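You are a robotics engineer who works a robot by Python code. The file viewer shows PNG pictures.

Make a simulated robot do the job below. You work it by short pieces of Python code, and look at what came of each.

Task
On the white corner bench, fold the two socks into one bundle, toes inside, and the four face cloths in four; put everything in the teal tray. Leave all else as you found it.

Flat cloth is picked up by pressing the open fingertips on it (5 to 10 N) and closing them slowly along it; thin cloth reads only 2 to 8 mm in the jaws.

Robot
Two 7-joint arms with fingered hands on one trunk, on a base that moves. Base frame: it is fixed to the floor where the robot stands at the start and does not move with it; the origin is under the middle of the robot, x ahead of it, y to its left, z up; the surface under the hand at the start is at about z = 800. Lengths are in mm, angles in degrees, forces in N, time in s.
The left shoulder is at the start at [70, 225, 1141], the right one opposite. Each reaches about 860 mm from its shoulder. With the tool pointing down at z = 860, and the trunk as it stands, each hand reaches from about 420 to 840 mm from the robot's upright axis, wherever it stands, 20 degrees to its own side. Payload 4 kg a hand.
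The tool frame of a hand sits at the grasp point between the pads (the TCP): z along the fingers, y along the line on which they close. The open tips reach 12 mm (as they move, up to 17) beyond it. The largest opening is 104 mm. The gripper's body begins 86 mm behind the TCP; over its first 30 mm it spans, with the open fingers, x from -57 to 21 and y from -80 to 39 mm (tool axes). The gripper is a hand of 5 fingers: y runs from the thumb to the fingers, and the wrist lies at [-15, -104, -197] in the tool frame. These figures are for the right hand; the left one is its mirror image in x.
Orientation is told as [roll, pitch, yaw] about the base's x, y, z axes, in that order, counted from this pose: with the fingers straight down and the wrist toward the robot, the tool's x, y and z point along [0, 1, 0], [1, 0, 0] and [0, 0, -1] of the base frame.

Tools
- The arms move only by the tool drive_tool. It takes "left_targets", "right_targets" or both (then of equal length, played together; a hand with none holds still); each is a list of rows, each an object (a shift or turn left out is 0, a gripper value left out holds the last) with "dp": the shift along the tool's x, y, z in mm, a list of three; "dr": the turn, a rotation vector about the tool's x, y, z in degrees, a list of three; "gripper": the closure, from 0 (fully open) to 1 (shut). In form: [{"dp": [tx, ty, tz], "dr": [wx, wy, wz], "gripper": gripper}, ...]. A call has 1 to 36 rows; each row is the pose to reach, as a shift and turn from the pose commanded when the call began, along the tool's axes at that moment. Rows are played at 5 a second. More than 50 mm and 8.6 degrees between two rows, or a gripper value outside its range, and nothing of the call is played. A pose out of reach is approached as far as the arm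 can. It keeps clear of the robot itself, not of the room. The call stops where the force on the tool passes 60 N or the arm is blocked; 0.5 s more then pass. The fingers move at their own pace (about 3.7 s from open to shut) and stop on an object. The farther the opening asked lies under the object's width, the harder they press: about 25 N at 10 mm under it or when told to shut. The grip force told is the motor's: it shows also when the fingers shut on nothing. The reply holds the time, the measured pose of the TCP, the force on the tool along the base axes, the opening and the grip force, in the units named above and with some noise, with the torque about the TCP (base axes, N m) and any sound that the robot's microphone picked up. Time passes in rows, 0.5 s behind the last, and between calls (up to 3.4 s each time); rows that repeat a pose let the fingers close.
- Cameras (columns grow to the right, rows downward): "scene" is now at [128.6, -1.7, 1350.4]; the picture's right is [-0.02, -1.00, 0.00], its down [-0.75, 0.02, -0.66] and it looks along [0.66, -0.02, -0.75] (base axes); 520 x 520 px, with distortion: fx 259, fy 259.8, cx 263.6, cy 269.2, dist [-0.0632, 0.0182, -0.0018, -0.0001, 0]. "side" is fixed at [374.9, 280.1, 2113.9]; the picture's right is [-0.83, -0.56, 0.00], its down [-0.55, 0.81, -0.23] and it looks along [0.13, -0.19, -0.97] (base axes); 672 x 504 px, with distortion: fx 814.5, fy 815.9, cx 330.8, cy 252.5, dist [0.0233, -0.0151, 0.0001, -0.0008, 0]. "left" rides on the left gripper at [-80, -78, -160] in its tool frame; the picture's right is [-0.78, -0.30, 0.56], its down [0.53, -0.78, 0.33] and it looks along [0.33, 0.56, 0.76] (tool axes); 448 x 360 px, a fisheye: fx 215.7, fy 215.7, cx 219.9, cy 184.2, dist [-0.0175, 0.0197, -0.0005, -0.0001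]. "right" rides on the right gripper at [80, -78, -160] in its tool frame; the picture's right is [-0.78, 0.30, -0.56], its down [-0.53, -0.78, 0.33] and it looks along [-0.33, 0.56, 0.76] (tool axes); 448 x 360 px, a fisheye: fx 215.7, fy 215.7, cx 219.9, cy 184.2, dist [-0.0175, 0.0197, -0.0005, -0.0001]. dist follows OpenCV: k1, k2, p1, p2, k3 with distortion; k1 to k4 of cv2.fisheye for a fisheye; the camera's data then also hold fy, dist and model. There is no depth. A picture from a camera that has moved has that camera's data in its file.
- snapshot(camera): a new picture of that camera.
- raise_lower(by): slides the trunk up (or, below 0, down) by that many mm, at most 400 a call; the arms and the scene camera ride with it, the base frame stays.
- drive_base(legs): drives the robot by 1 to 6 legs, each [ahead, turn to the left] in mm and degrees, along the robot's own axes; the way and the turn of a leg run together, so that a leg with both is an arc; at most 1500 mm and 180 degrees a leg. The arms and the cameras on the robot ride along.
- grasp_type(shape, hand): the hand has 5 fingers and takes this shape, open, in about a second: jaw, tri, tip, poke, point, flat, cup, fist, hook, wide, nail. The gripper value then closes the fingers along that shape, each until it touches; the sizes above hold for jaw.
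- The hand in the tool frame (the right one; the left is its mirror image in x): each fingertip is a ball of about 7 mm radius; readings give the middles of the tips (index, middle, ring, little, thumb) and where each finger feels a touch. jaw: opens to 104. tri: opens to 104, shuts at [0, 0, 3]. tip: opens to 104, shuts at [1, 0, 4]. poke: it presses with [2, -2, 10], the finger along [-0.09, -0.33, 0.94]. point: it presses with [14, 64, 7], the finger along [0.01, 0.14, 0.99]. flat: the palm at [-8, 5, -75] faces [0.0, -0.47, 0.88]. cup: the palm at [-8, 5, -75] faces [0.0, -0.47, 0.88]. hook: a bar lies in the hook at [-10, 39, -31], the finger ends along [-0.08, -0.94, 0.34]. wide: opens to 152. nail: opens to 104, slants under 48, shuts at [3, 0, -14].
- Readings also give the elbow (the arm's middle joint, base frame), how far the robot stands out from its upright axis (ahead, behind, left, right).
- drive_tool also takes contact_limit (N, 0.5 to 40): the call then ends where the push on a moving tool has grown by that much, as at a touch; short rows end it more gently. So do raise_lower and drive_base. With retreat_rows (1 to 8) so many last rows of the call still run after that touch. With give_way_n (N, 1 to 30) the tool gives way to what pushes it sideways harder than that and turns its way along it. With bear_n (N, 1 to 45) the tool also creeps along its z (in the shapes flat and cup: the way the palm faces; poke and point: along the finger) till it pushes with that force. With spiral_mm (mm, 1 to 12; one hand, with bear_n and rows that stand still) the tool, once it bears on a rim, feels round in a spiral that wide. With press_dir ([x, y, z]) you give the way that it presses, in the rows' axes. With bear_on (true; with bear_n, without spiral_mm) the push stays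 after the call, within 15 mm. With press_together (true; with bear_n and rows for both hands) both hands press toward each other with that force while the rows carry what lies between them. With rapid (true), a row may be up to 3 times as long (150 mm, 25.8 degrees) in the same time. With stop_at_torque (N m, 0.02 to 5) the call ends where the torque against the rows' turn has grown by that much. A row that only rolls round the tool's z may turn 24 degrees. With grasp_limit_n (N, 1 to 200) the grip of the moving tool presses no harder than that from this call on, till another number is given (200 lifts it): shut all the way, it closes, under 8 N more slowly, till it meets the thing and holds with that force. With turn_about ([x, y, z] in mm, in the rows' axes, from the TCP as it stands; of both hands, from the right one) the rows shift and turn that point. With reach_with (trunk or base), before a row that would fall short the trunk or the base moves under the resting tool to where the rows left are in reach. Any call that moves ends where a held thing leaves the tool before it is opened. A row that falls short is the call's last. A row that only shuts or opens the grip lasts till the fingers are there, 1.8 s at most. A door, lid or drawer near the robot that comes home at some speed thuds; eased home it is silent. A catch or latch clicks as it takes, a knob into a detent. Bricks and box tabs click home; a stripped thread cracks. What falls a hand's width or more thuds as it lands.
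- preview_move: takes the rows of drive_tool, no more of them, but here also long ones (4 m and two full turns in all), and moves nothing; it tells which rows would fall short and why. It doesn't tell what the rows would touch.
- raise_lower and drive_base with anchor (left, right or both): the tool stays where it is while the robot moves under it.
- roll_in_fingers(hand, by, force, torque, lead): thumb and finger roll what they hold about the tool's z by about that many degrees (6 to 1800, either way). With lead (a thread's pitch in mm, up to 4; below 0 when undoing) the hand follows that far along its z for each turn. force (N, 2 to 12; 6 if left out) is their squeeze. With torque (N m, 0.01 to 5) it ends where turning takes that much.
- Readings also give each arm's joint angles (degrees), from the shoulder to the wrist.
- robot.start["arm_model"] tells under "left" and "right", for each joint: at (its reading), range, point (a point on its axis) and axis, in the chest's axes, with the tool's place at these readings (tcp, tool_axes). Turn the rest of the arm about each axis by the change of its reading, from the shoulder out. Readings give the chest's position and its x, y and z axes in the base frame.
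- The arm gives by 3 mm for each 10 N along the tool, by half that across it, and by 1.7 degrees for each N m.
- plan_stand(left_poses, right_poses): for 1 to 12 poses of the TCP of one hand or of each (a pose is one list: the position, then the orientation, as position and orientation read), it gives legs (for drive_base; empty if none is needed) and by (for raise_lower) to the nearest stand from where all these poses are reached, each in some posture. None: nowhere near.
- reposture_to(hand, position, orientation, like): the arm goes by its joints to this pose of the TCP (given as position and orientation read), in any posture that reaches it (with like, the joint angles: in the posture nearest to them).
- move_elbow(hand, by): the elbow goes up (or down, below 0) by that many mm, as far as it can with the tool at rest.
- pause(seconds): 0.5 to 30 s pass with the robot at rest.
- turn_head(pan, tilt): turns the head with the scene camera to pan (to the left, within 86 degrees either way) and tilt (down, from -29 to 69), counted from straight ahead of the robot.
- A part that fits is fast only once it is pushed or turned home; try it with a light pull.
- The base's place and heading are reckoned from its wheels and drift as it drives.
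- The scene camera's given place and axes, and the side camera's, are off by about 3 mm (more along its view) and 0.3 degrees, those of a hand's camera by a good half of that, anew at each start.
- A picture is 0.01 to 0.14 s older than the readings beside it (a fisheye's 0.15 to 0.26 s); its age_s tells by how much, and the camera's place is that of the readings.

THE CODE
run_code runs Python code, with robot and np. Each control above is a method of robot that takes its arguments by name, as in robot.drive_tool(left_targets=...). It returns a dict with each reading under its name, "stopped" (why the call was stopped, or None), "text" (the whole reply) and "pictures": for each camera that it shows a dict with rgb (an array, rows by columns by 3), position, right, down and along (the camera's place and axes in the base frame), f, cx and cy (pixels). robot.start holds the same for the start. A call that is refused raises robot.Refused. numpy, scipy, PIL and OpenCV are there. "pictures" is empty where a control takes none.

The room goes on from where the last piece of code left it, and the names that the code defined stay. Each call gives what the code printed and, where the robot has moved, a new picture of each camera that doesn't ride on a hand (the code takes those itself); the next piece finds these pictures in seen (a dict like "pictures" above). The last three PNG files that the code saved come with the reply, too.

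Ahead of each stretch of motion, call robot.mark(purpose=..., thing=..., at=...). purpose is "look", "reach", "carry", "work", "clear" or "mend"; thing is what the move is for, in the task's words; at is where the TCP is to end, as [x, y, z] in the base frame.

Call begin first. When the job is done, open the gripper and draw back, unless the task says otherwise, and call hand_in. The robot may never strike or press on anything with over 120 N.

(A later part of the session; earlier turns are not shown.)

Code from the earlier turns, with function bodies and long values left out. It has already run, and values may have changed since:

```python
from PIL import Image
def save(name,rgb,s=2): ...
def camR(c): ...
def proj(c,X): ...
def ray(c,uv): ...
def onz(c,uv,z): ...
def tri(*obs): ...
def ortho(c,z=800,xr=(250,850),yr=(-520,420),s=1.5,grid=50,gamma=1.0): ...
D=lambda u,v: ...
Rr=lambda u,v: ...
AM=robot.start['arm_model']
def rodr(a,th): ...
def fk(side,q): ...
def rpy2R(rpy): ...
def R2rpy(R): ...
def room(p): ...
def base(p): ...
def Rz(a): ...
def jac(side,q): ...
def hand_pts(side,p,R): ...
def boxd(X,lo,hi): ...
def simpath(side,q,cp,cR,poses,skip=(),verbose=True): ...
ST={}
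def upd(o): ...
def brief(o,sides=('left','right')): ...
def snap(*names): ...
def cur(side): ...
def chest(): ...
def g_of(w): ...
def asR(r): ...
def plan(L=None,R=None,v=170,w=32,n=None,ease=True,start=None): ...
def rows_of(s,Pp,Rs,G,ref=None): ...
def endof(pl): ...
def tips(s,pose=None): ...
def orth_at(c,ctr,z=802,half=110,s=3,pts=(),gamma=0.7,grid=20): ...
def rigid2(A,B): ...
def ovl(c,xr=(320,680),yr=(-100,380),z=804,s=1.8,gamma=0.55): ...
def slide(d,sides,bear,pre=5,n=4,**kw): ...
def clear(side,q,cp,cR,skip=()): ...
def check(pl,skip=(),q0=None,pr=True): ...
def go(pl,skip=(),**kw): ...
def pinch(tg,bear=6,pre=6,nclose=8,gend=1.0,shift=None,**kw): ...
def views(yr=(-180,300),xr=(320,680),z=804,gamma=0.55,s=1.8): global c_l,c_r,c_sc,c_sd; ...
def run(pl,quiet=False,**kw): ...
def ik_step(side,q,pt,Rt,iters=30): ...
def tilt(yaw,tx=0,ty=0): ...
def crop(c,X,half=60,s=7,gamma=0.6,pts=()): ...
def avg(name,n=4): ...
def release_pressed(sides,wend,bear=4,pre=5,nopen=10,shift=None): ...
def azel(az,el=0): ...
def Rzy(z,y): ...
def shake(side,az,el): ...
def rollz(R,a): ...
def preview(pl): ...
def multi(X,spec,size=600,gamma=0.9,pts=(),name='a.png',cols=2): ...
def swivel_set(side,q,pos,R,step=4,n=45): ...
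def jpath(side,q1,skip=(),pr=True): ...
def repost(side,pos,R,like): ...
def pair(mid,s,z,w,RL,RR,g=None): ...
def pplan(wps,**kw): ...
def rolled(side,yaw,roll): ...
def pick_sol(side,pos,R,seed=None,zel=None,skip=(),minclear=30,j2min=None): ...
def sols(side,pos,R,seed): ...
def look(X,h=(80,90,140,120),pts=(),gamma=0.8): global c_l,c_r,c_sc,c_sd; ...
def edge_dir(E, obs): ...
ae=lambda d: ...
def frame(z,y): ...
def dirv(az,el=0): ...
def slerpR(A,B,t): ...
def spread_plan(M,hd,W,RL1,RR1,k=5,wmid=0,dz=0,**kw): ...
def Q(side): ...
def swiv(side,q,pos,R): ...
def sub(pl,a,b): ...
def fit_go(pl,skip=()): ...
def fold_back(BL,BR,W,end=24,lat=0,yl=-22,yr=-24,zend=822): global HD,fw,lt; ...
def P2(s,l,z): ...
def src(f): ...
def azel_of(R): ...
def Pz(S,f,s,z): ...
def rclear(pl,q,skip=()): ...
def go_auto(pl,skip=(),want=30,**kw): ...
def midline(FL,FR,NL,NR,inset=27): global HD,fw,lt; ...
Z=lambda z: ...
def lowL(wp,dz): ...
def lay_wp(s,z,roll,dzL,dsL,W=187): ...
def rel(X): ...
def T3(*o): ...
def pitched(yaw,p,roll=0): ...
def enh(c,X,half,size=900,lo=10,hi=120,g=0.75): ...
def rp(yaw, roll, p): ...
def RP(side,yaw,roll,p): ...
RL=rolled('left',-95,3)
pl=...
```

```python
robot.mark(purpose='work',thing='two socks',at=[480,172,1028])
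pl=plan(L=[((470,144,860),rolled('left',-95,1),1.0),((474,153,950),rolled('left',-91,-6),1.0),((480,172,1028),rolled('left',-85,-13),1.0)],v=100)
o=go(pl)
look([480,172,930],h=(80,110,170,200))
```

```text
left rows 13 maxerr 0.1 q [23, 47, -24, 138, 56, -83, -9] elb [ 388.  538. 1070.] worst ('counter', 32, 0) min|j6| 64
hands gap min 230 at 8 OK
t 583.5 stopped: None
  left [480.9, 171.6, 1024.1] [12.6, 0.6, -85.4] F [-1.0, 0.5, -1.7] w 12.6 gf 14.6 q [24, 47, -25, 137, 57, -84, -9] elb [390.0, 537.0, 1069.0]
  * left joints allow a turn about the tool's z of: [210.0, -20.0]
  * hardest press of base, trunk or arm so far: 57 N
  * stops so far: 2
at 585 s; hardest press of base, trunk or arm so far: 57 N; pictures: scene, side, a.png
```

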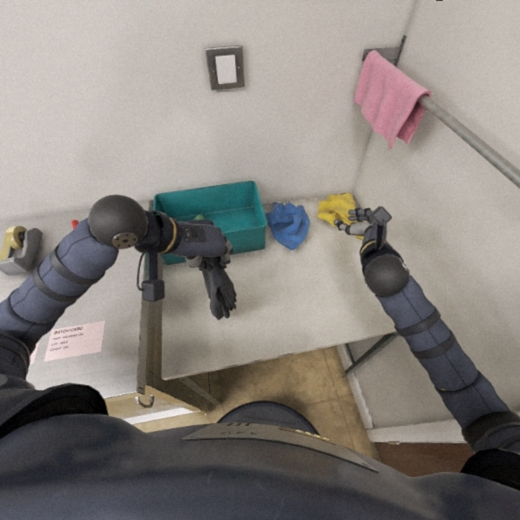

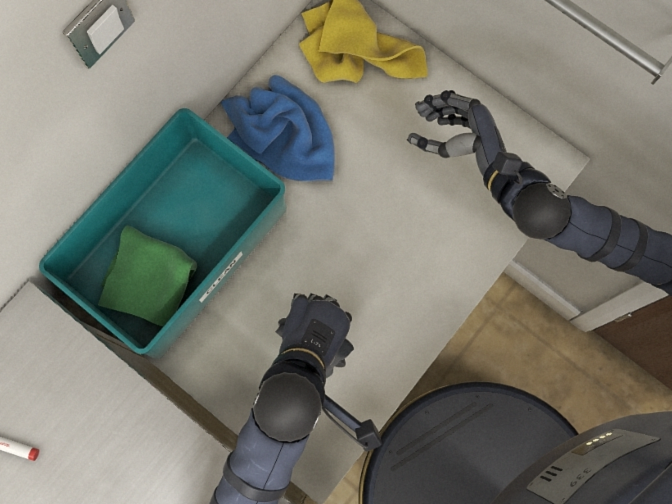

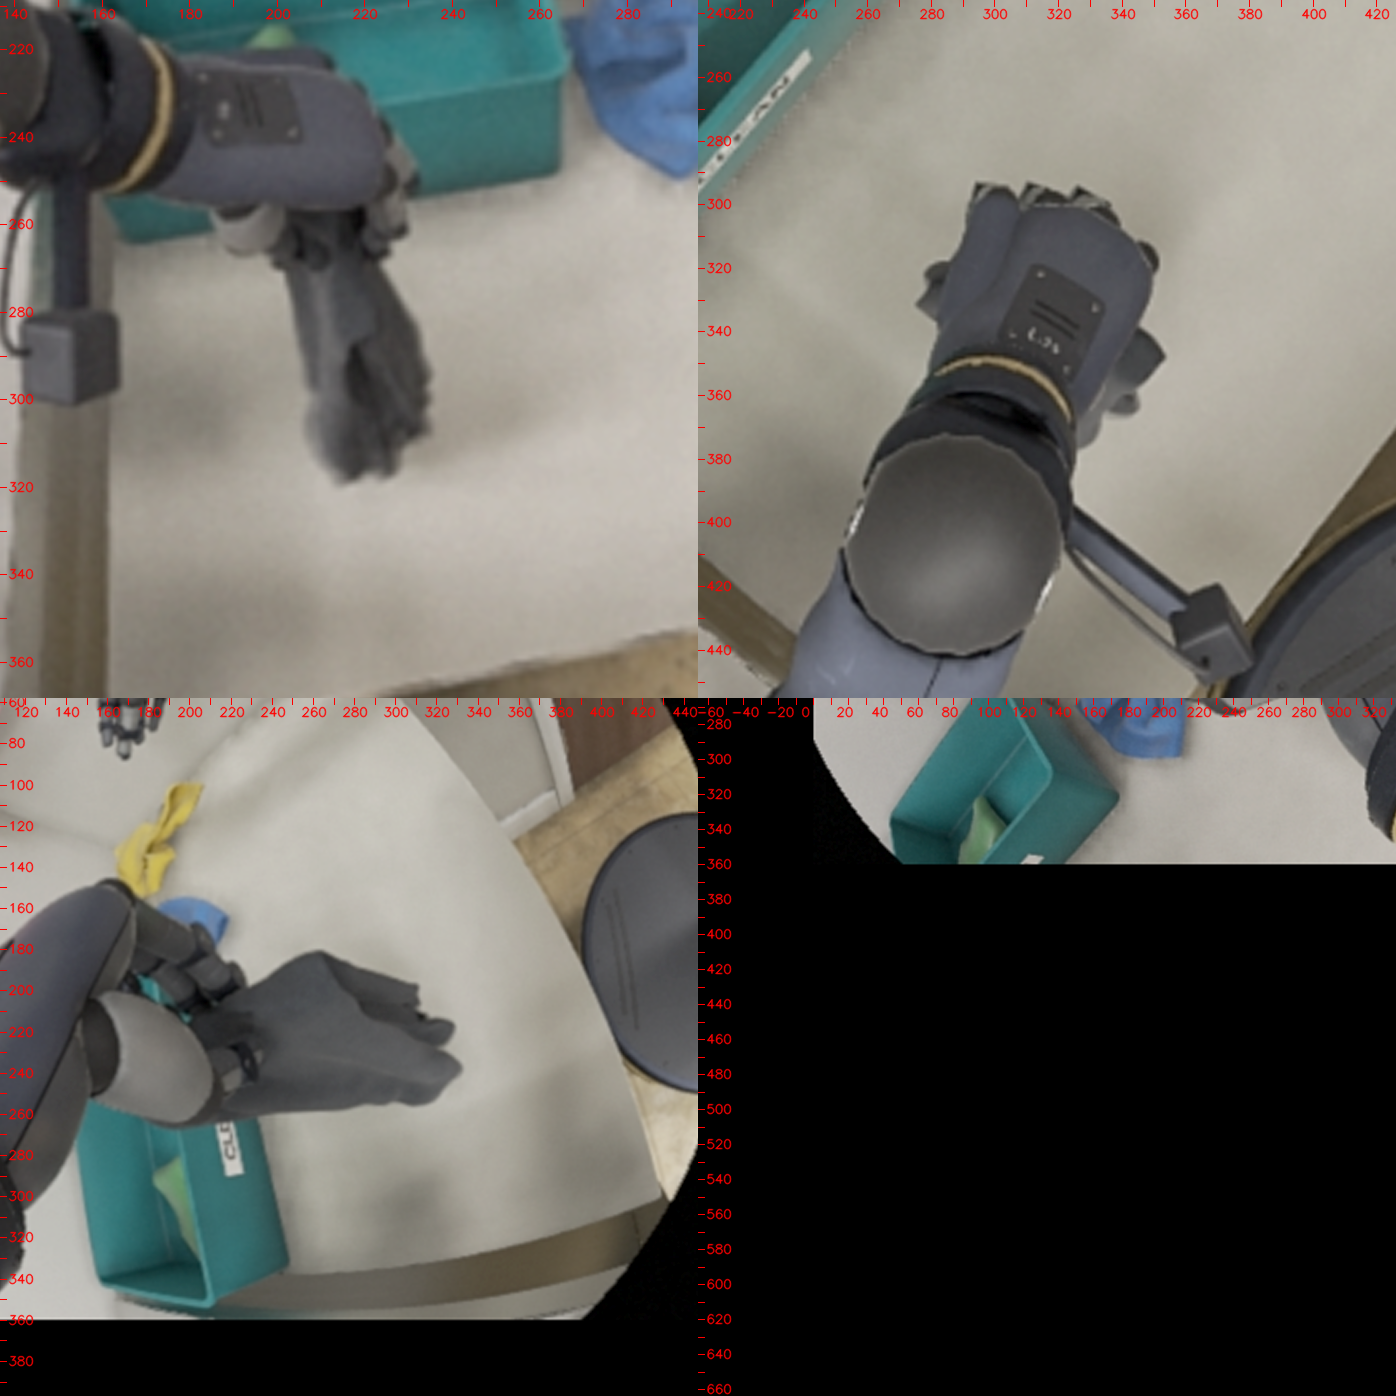

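```python
c_sc,c_sd,c_l=avg('scene'),avg('side'),avg('left')
X=[470,172,880]
a=enh(c_sc,X,45,900,20,140); b=enh(c_l,[470,172,900],80,900,20,140)
Image.fromarray(np.hstack([a,b])).save('a.png')
```

```text
at 585 s; hardest press of base, trunk or arm so far: 57 N; pictures: a.png
```

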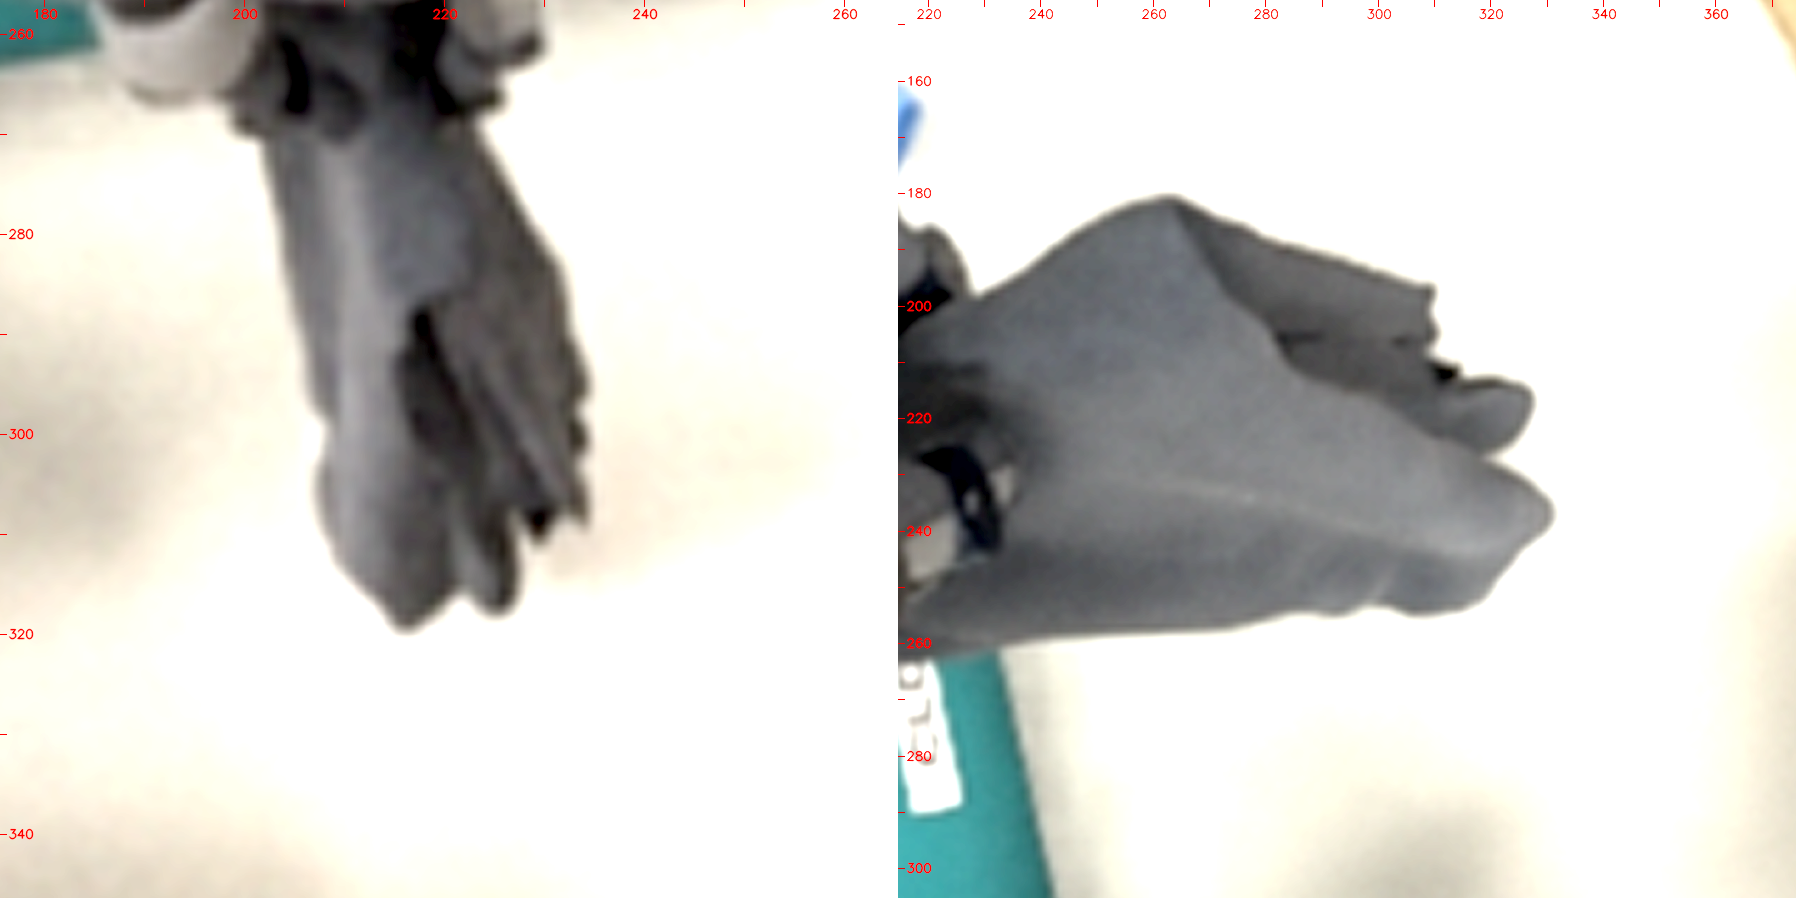

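```python
for nm,a,b in [('cuffA',(216,319),(330,237)),('cuffB',(225.5,317.5),(327,217)),('toeA',(233.5,308),(309.5,198)),('toeB',(229.5,310),(313,211)),('innerfold',(219,286),(263,181))]:
    print(nm,tri((c_sc,a),(c_l,b)))
print(cur('left')[0])
```

```text
cuffA (array([454.4, 196.5, 819.1]), [0.3, 0.4])
cuffB (array([439.6, 170.2, 844.6]), [0.4, 0.7])
toeA (array([440. , 144.2, 887.1]), [0.2, 0.3])
toeB (array([451.3, 155. , 858.8]), [0.1, 0.2])
innerfold (array([ 425.6,  162.4, 1030.5]), [0.6, 1.5])
[ 480.9  171.6 1024.1]
at 585 s; hardest press of base, trunk or arm so far: 57 N; pictures: none, as the robot has not moved
```

```python
print(np.round(pitched(-90,0,3)-rolled('left',-90,3),3).max())
P0=np.array([481,172,0.]); d=dirv(-74)
wp=[]
for s,z,yaw,ro,p in [(8,1002,-85,-13,2),(42,962,-86,-11,6),(88,915,-87,-8,10),(134,872,-88,-4,12),(172,843,-89,-1,12),(196,827,-90,2,10)]:
    wp.append((P0+d*s+Z(z),pitched(yaw,p,ro),1.0))
print(wp[-1][0])
robot.mark(purpose='work',thing='two socks',at=wp[-1][0].round().tolist())
pl=plan(L=wp,v=95)
o=go(pl)
views(yr=(-120,300),xr=(340,660),z=808,gamma=0.5,s=2.2)
```

```text
0.105
[535.02492174 -16.4072924  827.        ]
left rows 20 maxerr 0.2 q [38, 13, -50, 77, 45, -70, -25] elb [ 411.  333. 1027.] worst ('counter', 46, 15) min|j6| 70
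hands gap min 107 at 19 OK
t 589.8 stopped: None
  left [537.2, -15.7, 826.7] [2.1, 10.3, -89.4] F [0.2, 1.4, 0.8] w 12.6 gf 15.0 q [39, 13, -50, 77, 45, -70, -24] elb [413.0, 333.0, 1029.0]
  * left joints allow a turn about the tool's z of: [70.0, -90.0]
  * hardest press of base, trunk or arm so far: 57 N
  * stops so far: 2
at 590 s; hardest press of base, trunk or arm so far: 57 N; pictures: scene, side, hands.png, o1.png
```

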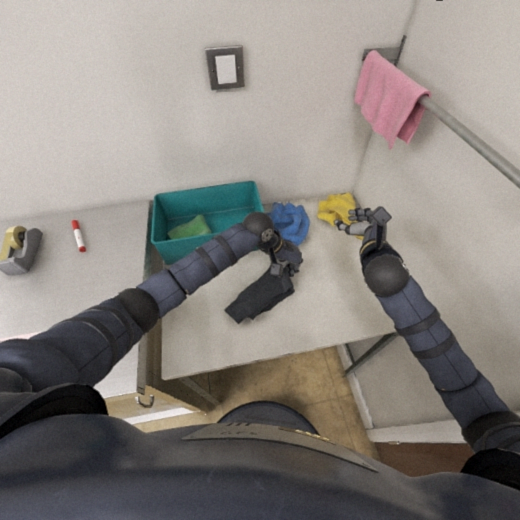

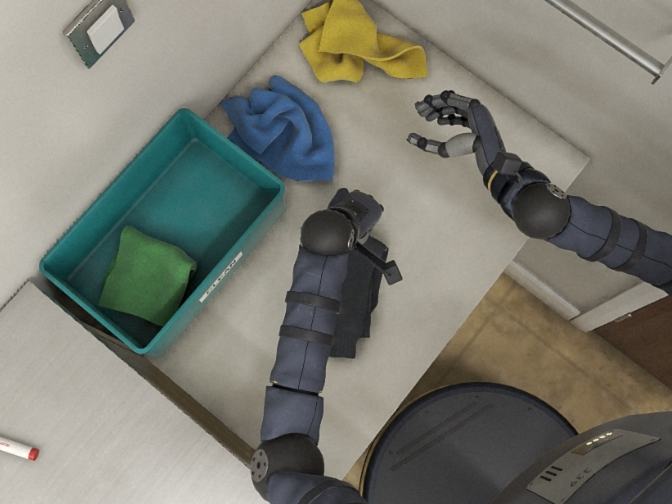

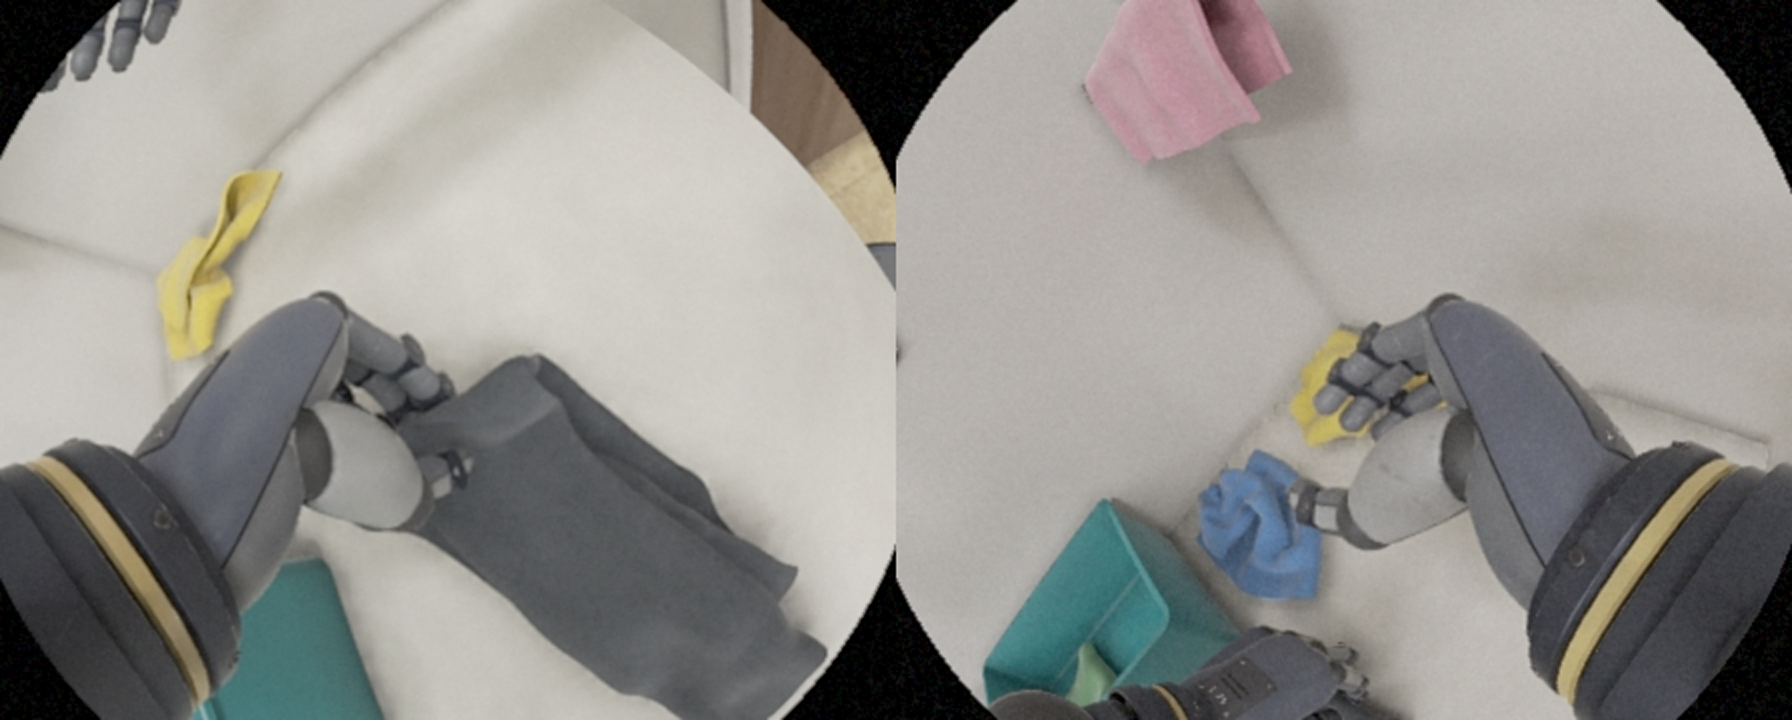

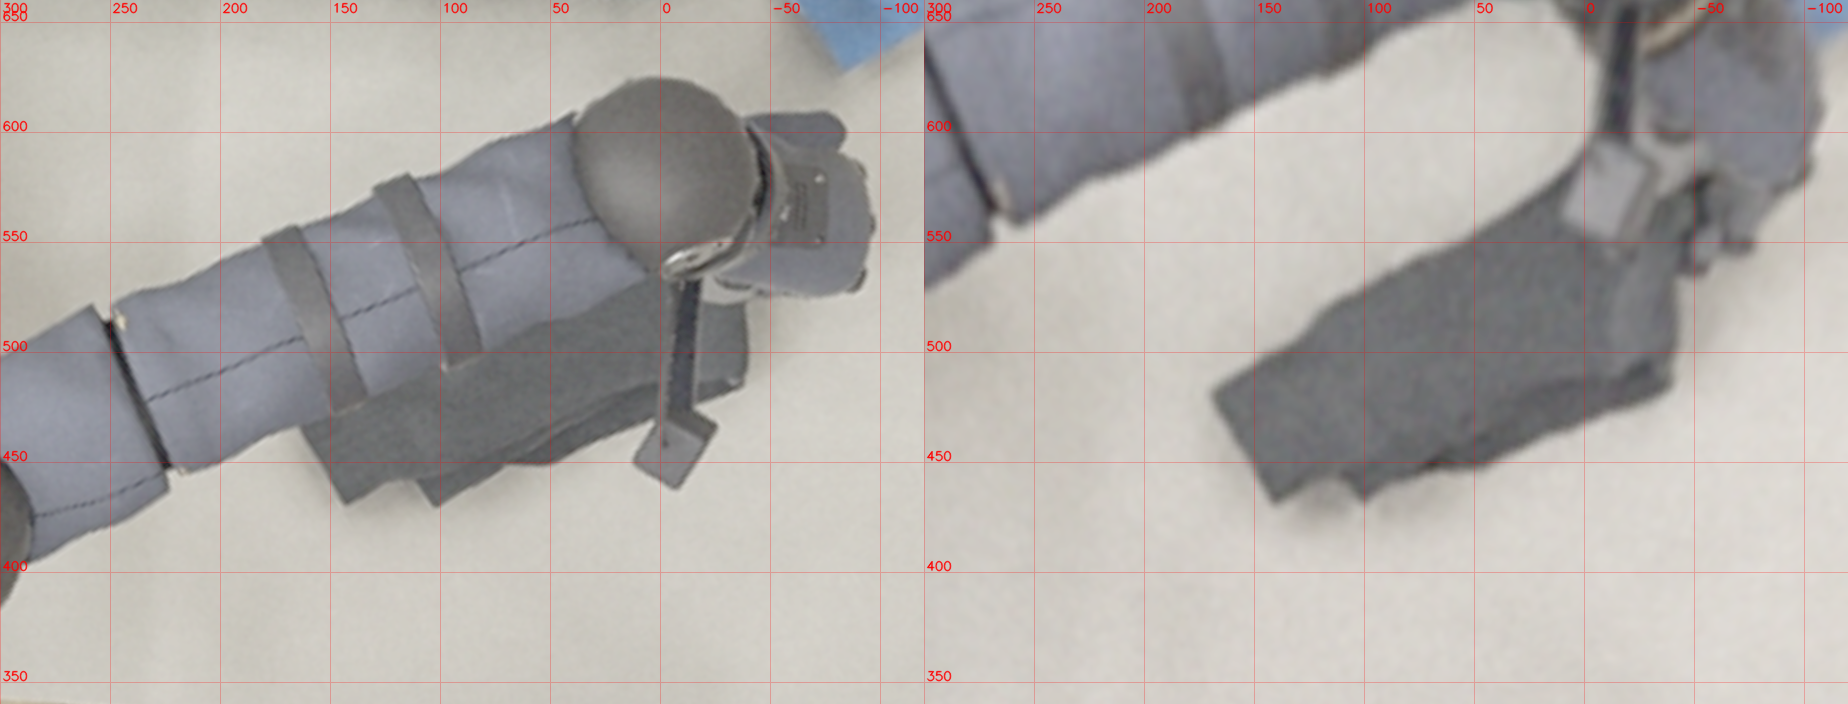

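```python
robot.mark(purpose='clear',thing='two socks',at=[538,-48,850])
p,R=cur('left'); d=dirv(-84)
pl=plan(L=[(p+d*24+Z(3),pitched(-90,8,1),g_of(46))],n=8,ease=False)
o=go(pl)
robot.mark(purpose='reach',thing='two socks',at=[498,55,858])
pl=plan(L=[(p+d*34+Z(42),pitched(-87,4,0),g_of(58)),((520,0,888),rolled('left',-77,2),g_of(78)),((498,55,862),rolled('left',-69,3),g_of(90))],v=110)
o=go(pl)
views(yr=(-120,300),xr=(340,660),z=810,gamma=0.5,s=2.2)
```

```text
left rows 8 maxerr 0.0 q [40, 10, -50, 73, 47, -68, -26] elb [ 413.  315. 1032.] worst ('counter', 49, 0) min|j6| 68
hands gap min 92 at 7 OK
t 591.8 stopped: None
  left [539.3, -39.6, 829.7] [1.3, 7.9, -89.6] F [-1.2, 1.6, -1.2] w 44.0 gf 0.1 q [40, 10, -50, 73, 47, -68, -26] elb [413.0, 316.0, 1032.0]
  * left joints allow a turn about the tool's z of: [60.0, -90.0]
  * hardest press of base, trunk or arm so far: 57 N
  * stops so far: 2
left rows 10 maxerr 0.1 q [21, 27, -40, 106, 38, -67, 0] elb [361. 440. 998.] worst ('counter', 14, 9) min|j6| 67
hands gap min 71 at 2 OK
t 594.2 stopped: None
  left [497.9, 55.3, 861.9] [-3.1, -0.3, -69.4] F [1.4, -0.3, 0.6] w 90.3 gf 0.1 q [21, 26, -40, 106, 38, -67, -1] elb [360.0, 441.0, 998.0]
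  * left joints allow a turn about the tool's z of: [180.0, -90.0]
  * hardest press of base, trunk or arm so far: 57 N
  * stops so far: 2
at 594 s; hardest press of base, trunk or arm so far: 57 N; pictures: scene, side, hands.png, o1.png
```

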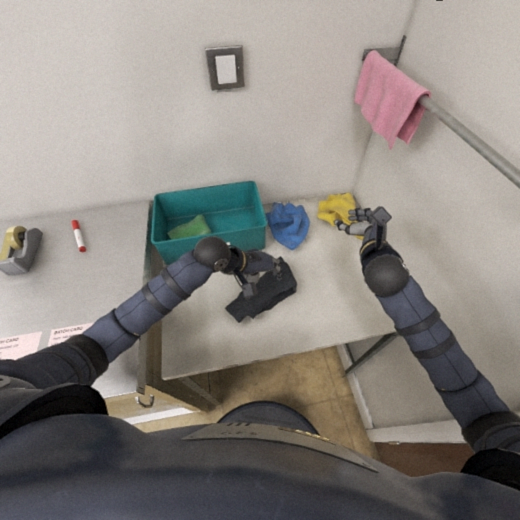

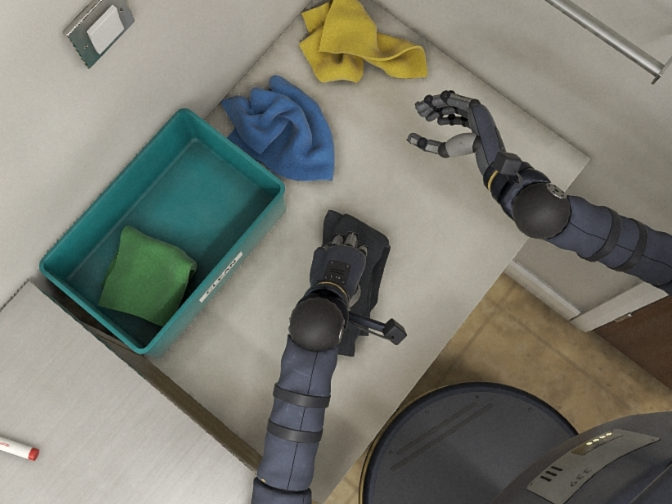

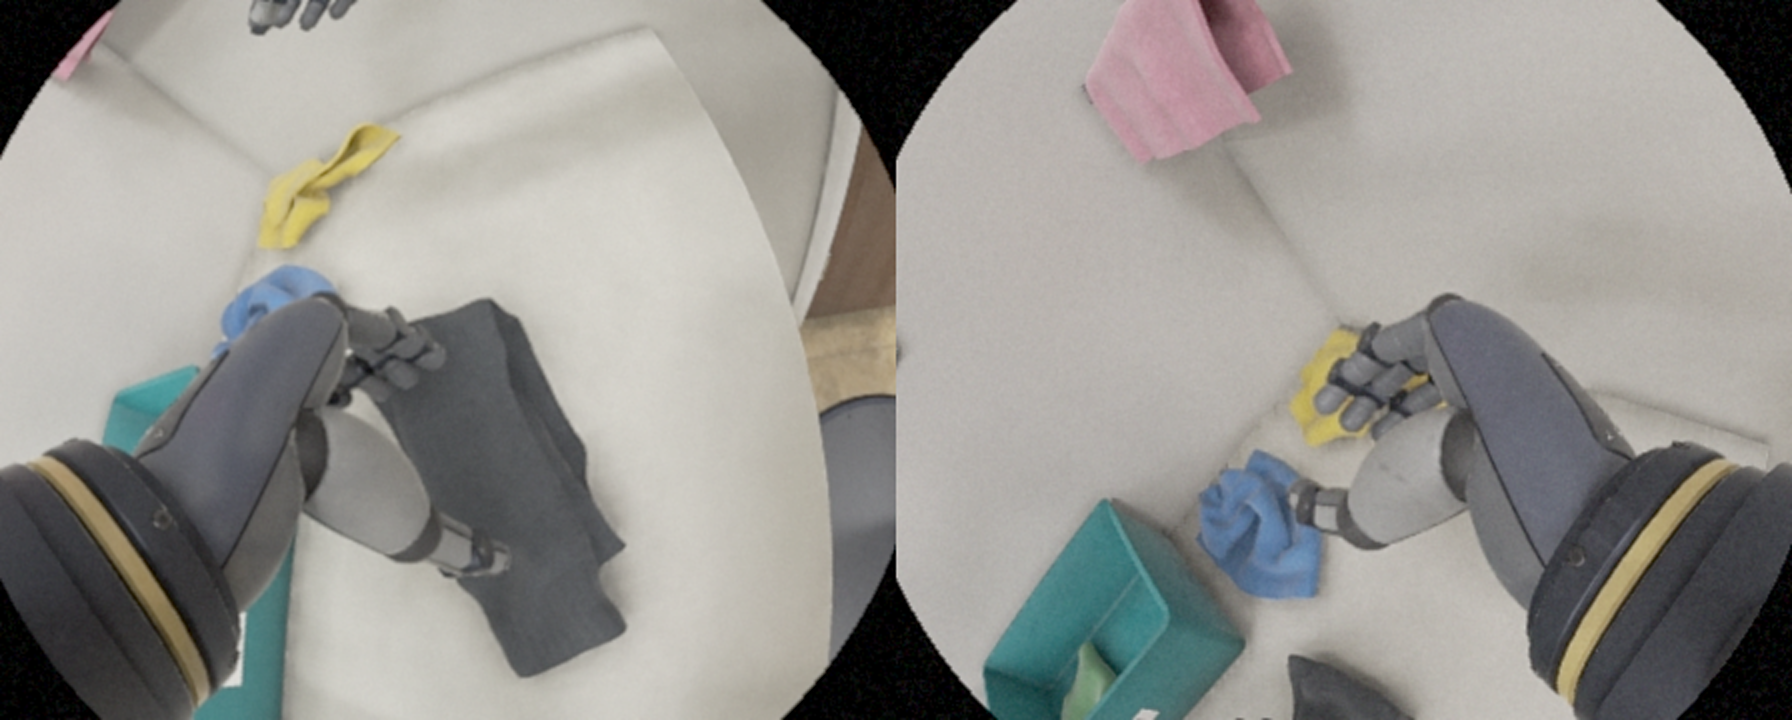

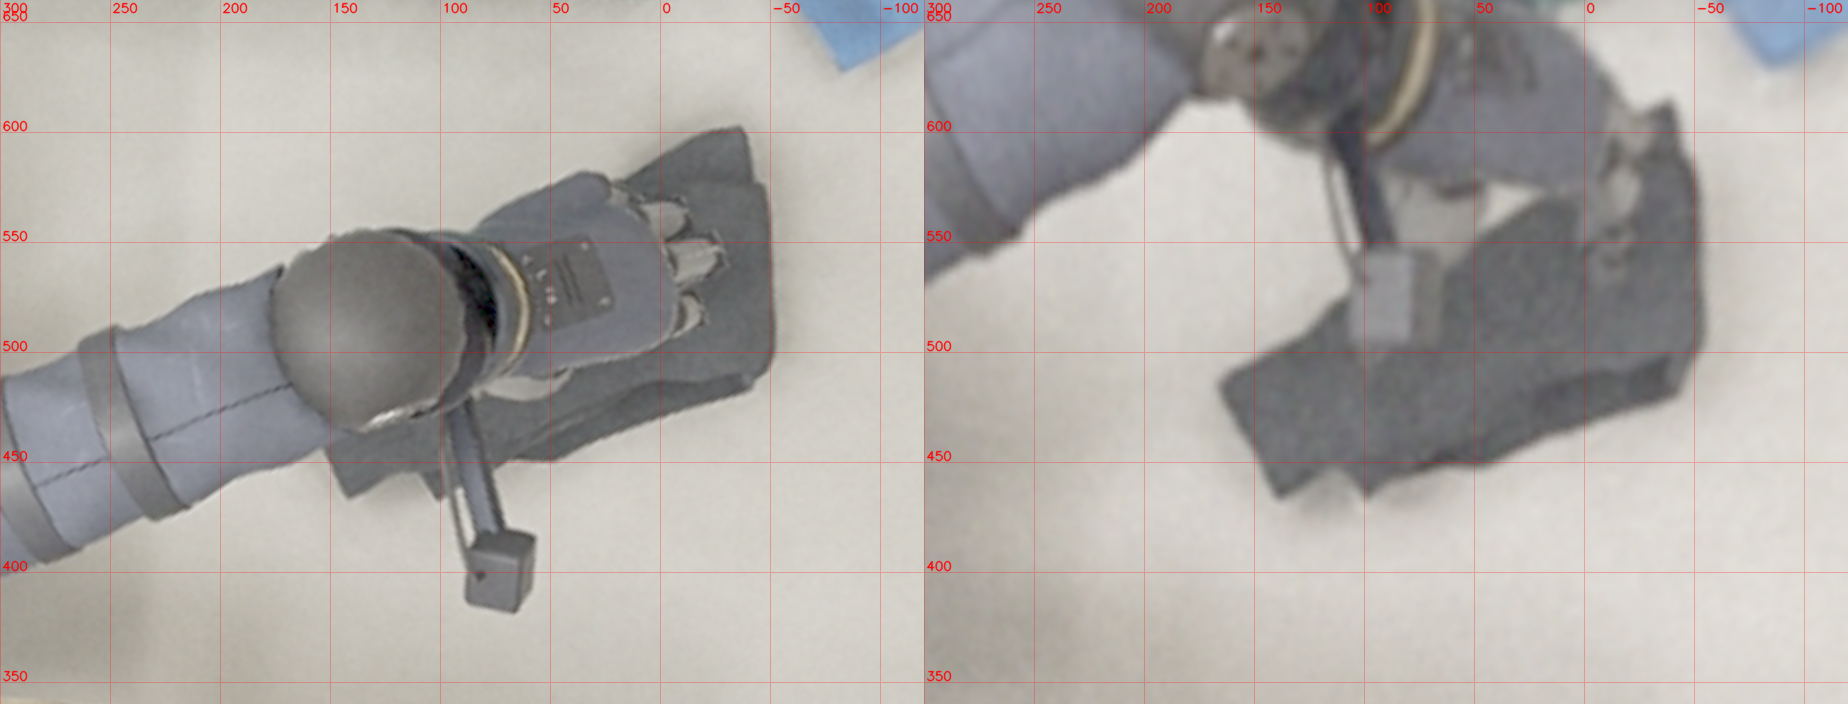

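```python
robot.mark(purpose='reach',thing='two socks',at=[502,39,818])
RL=rolled('left',-70,3)
pl=plan(L=[((502,39,832),RL,g_of(86))],n=4)
o=go(pl)
robot.mark(purpose='work',thing='two socks',at=[502,39,818])
o=pinch({'left':[502,39,824]},bear=8,pre=6,nclose=16,grasp_limit_n=16)
look([502,39,820],h=(60,80,120,0))
```

```text
left rows 4 maxerr 0.2 q [21, 24, -42, 100, 37, -63, -3] elb [358. 425. 993.] worst ('counter', 9, 2) min|j6| 63
hands gap min 171 at 3 OK
t 595.5 stopped: None
  left [502.5, 38.7, 831.7] [-3.0, 0.2, -69.8] F [0.5, 1.7, 0.3] w 85.5 gf 0.1 q [22, 24, -42, 100, 37, -63, -3] elb [358.0, 424.0, 993.0]
  * left joints allow a turn about the tool's z of: [180.0, -80.0]
  * hardest press of base, trunk or arm so far: 57 N
  * stops so far: 2
t 602.7 stopped: None
  left [501.6, 36.2, 817.8] [-2.9, -0.5, -70.0] F [1.2, -0.7, 8.5] w 15.5 gf 16.3 q [21, 23, -42, 98, 36, -60, -4] elb [353.0, 423.0, 990.0]
  * left_mean force: [1.07, 0.7, 6.96]
  * right_mean force: [0.39, -0.9, -1.74]
  * left joints allow a turn about the tool's z of: [170.0, -80.0]
  * hardest press of base, trunk or arm so far: 57 N
  * stops so far: 2
at 603 s; hardest press of base, trunk or arm so far: 57 N; pictures: scene, side, a.png
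```

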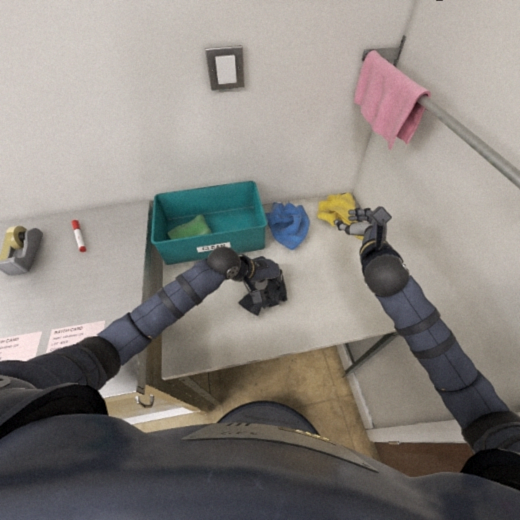

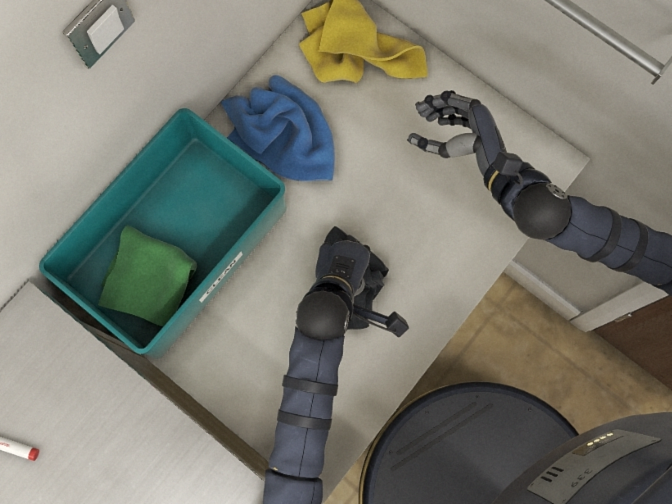

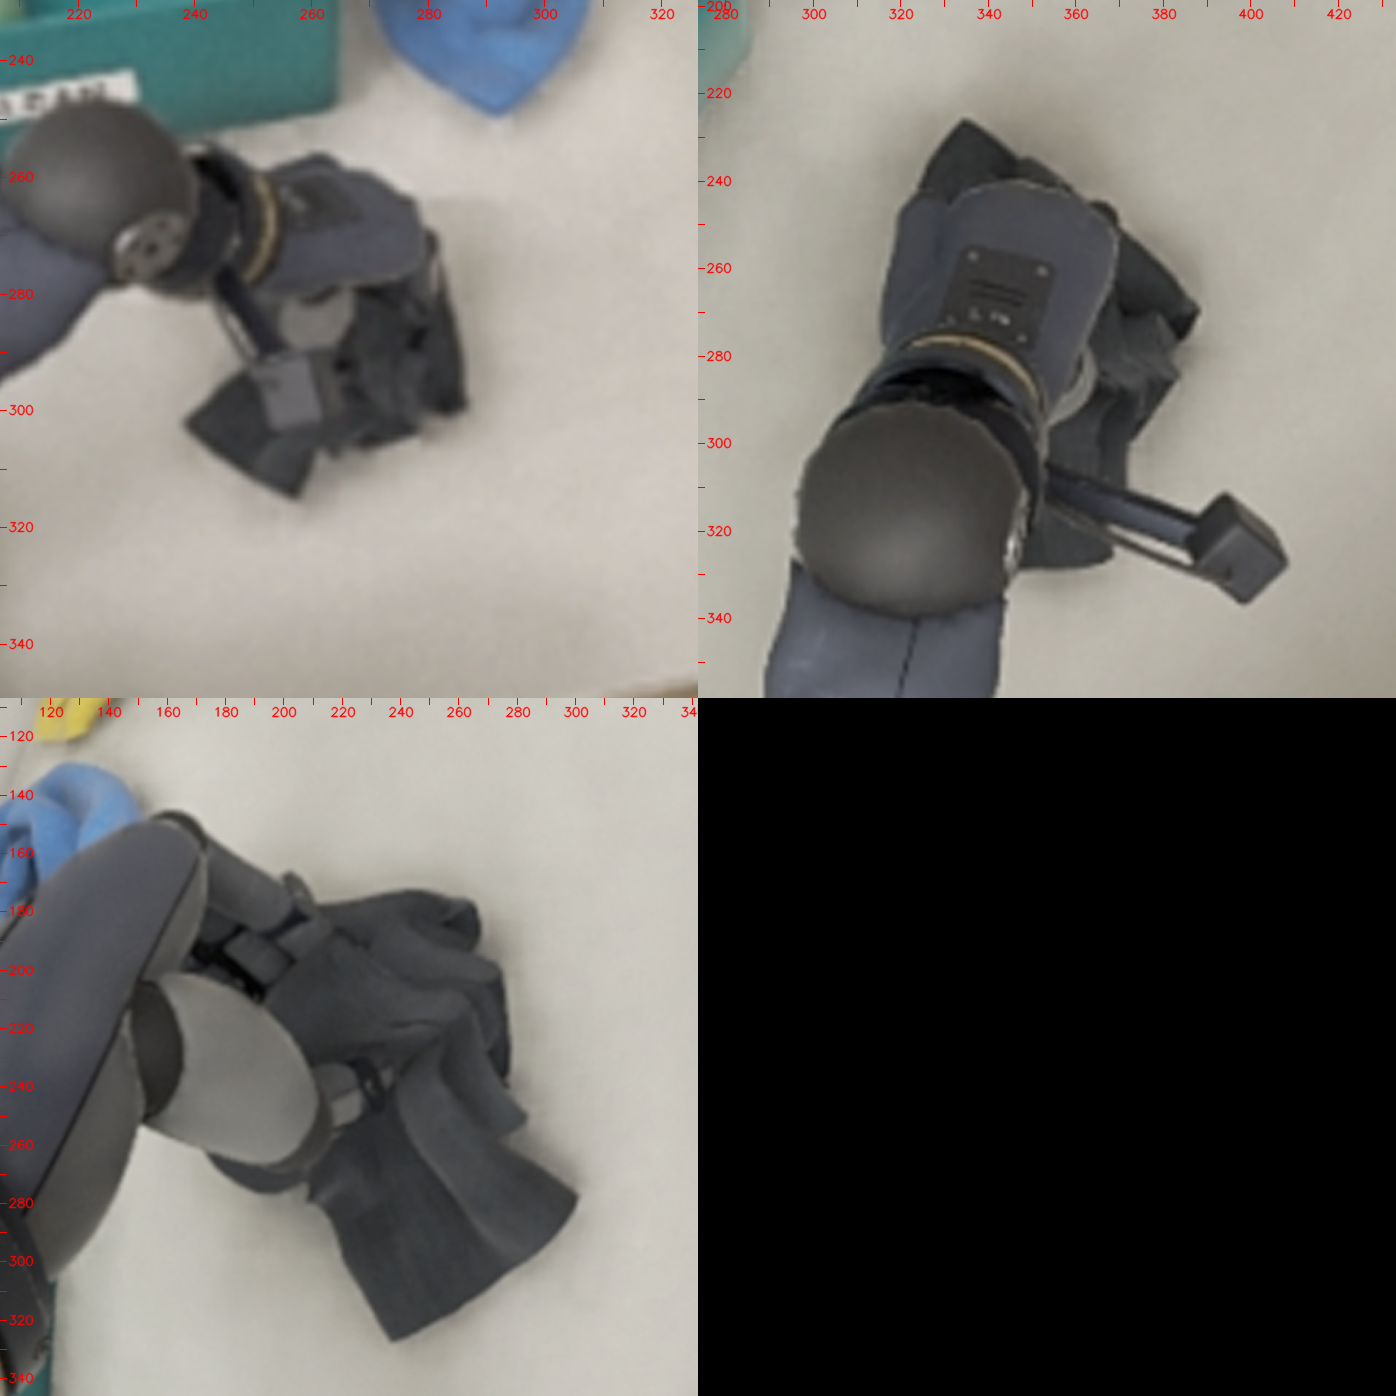

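```python
c_sc,c_sd,c_l,c_r=avg('scene'),avg('side'),avg('left'),avg('right')
X=[470,35,815]
a=enh(c_sc,X,28,800,10,100); b=enh(c_l,X,62,800,20,120); c=enh(c_sd,X,40,800,10,100); d=enh(c_r,[530,0,815],50,800,10,120)
Image.fromarray(np.vstack([np.hstack([a,b]),np.hstack([c,d])])).save('a.png')
print([l for l in ST['text'].split('\n') if l.startswith('left_finger')])
```

```text
['left_finger_force: 16.3', 'left_fingertips: [[-6.0, 14.5, 3.7], [10.7, 15.2, 3.1], [27.8, 11.7, 1.1], [43.5, 11.8, -11.2], [-1.0, -11.0, 2.2]]']
at 603 s; hardest press of base, trunk or arm so far: 57 N; pictures: a.png
```

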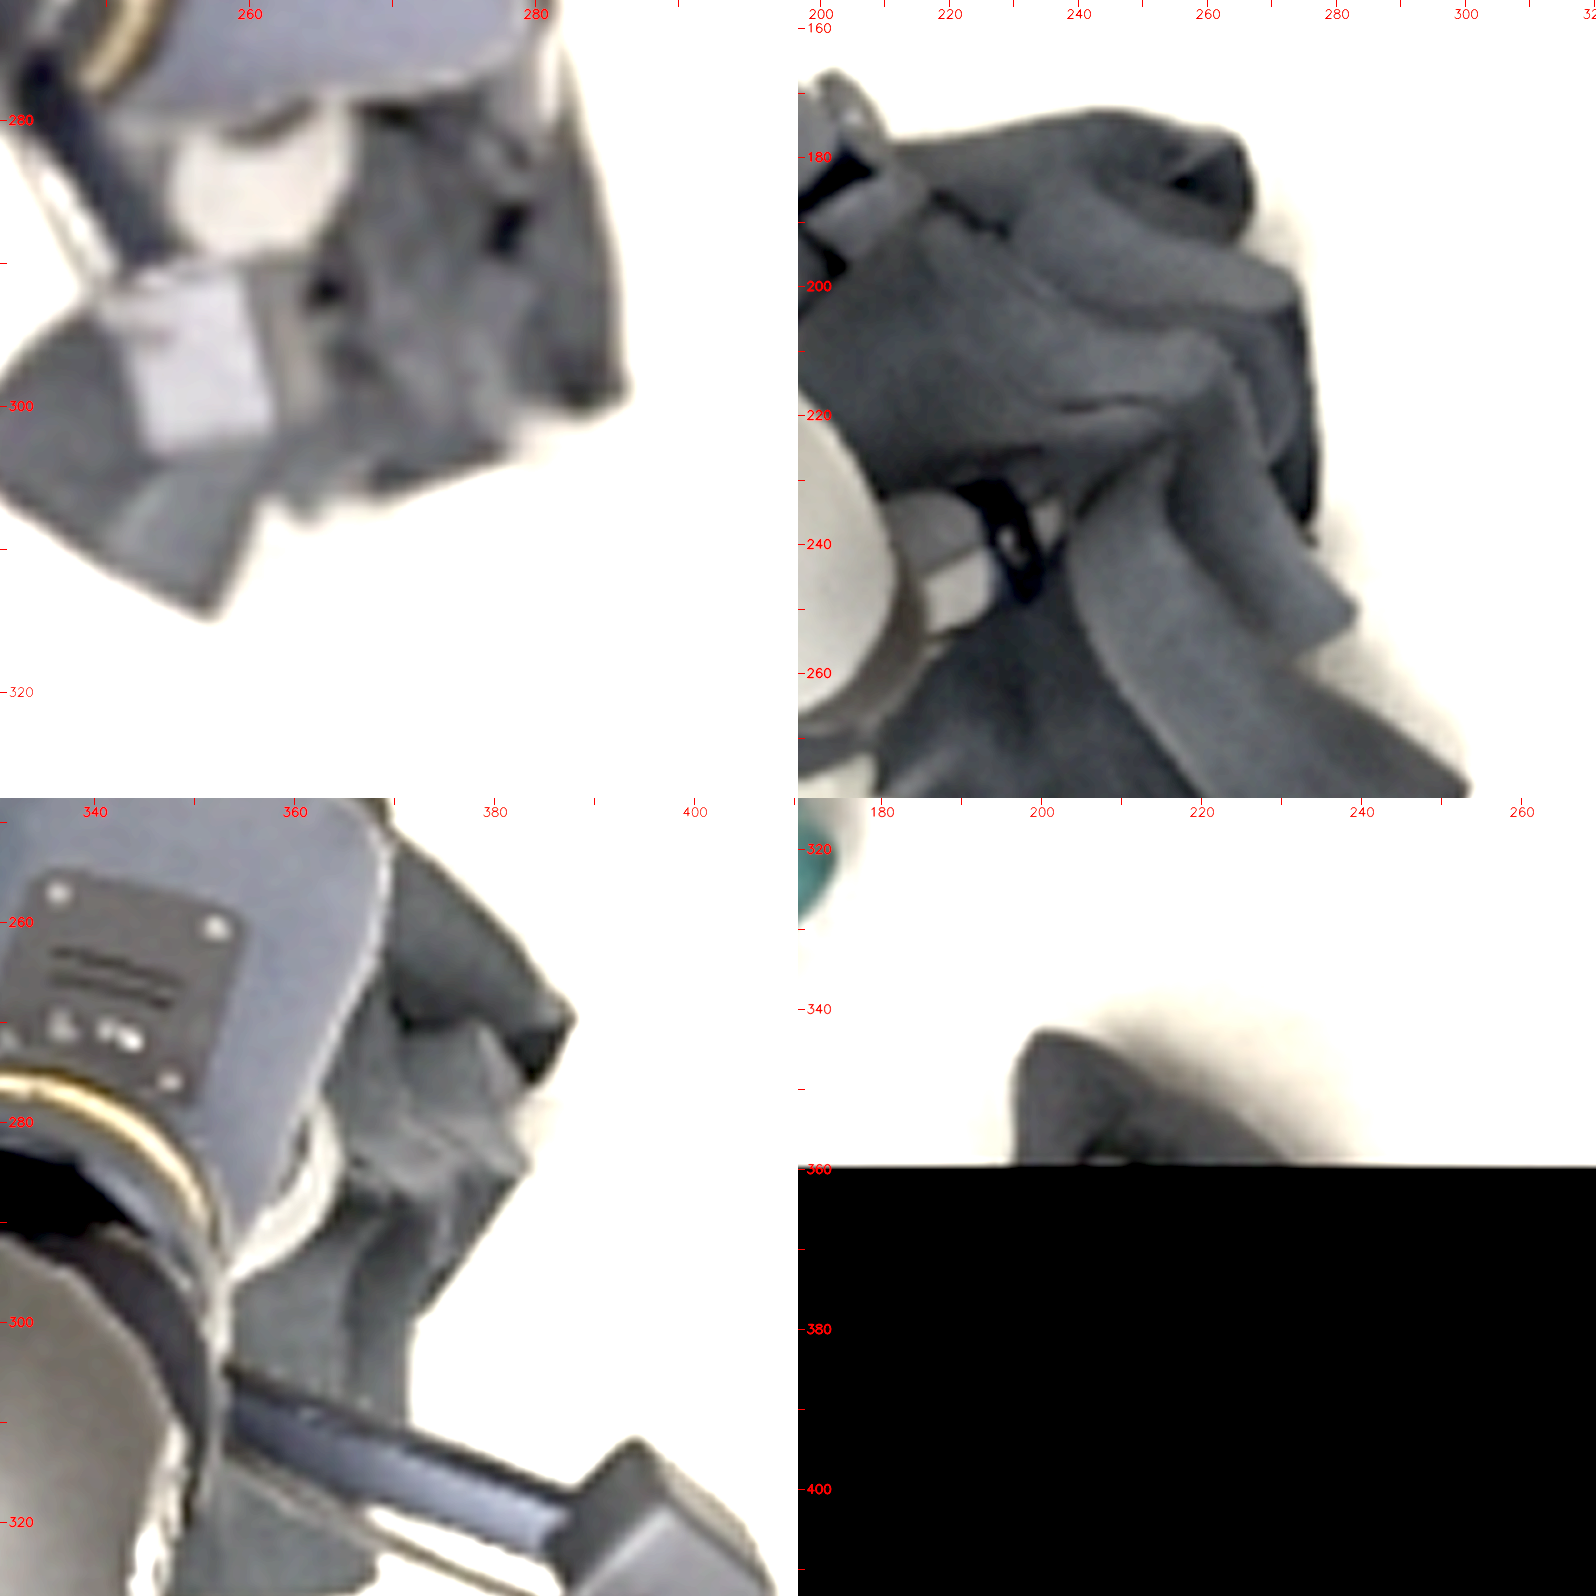

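```python
robot.mark(purpose='carry',thing='two socks',at=[505,40,895])
pl=plan(L=[((504,38,895),rolled('left',-73,3),1.0)],v=60)
o=go(pl)
c_sc,c_sd,c_l,c_r=avg('scene'),avg('side'),avg('left'),avg('right')
X=[490,38,850]
a=enh(c_sc,X,40,800,10,120); b=enh(c_l,X,85,800,20,130); c=enh(c_sd,X,60,800,10,110); d=enh(c_r,[530,0,850],70,800,10,120)
Image.fromarray(np.vstack([np.hstack([a,b]),np.hstack([c,d])])).save('a.png')
```

```text
left rows 8 maxerr 0.1 q [27, 25, -40, 106, 42, -72, -2] elb [ 382.  421. 1008.] worst ('counter', 7, 0) min|j6| 61
hands gap min 141 at 7 OK
t 605.0 stopped: None
  left [504.0, 39.8, 889.0] [-3.2, 0.4, -72.6] F [0.7, 1.0, -2.7] w 12.6 gf 16.3 q [26, 25, -40, 105, 42, -71, -2] elb [381.0, 423.0, 1007.0]
  * left joints allow a turn about the tool's z of: [180.0, -100.0]
  * hardest press of base, trunk or arm so far: 57 N
  * stops so far: 2
at 606 s; hardest press of base, trunk or arm so far: 57 N; pictures: scene, side, a.png
```

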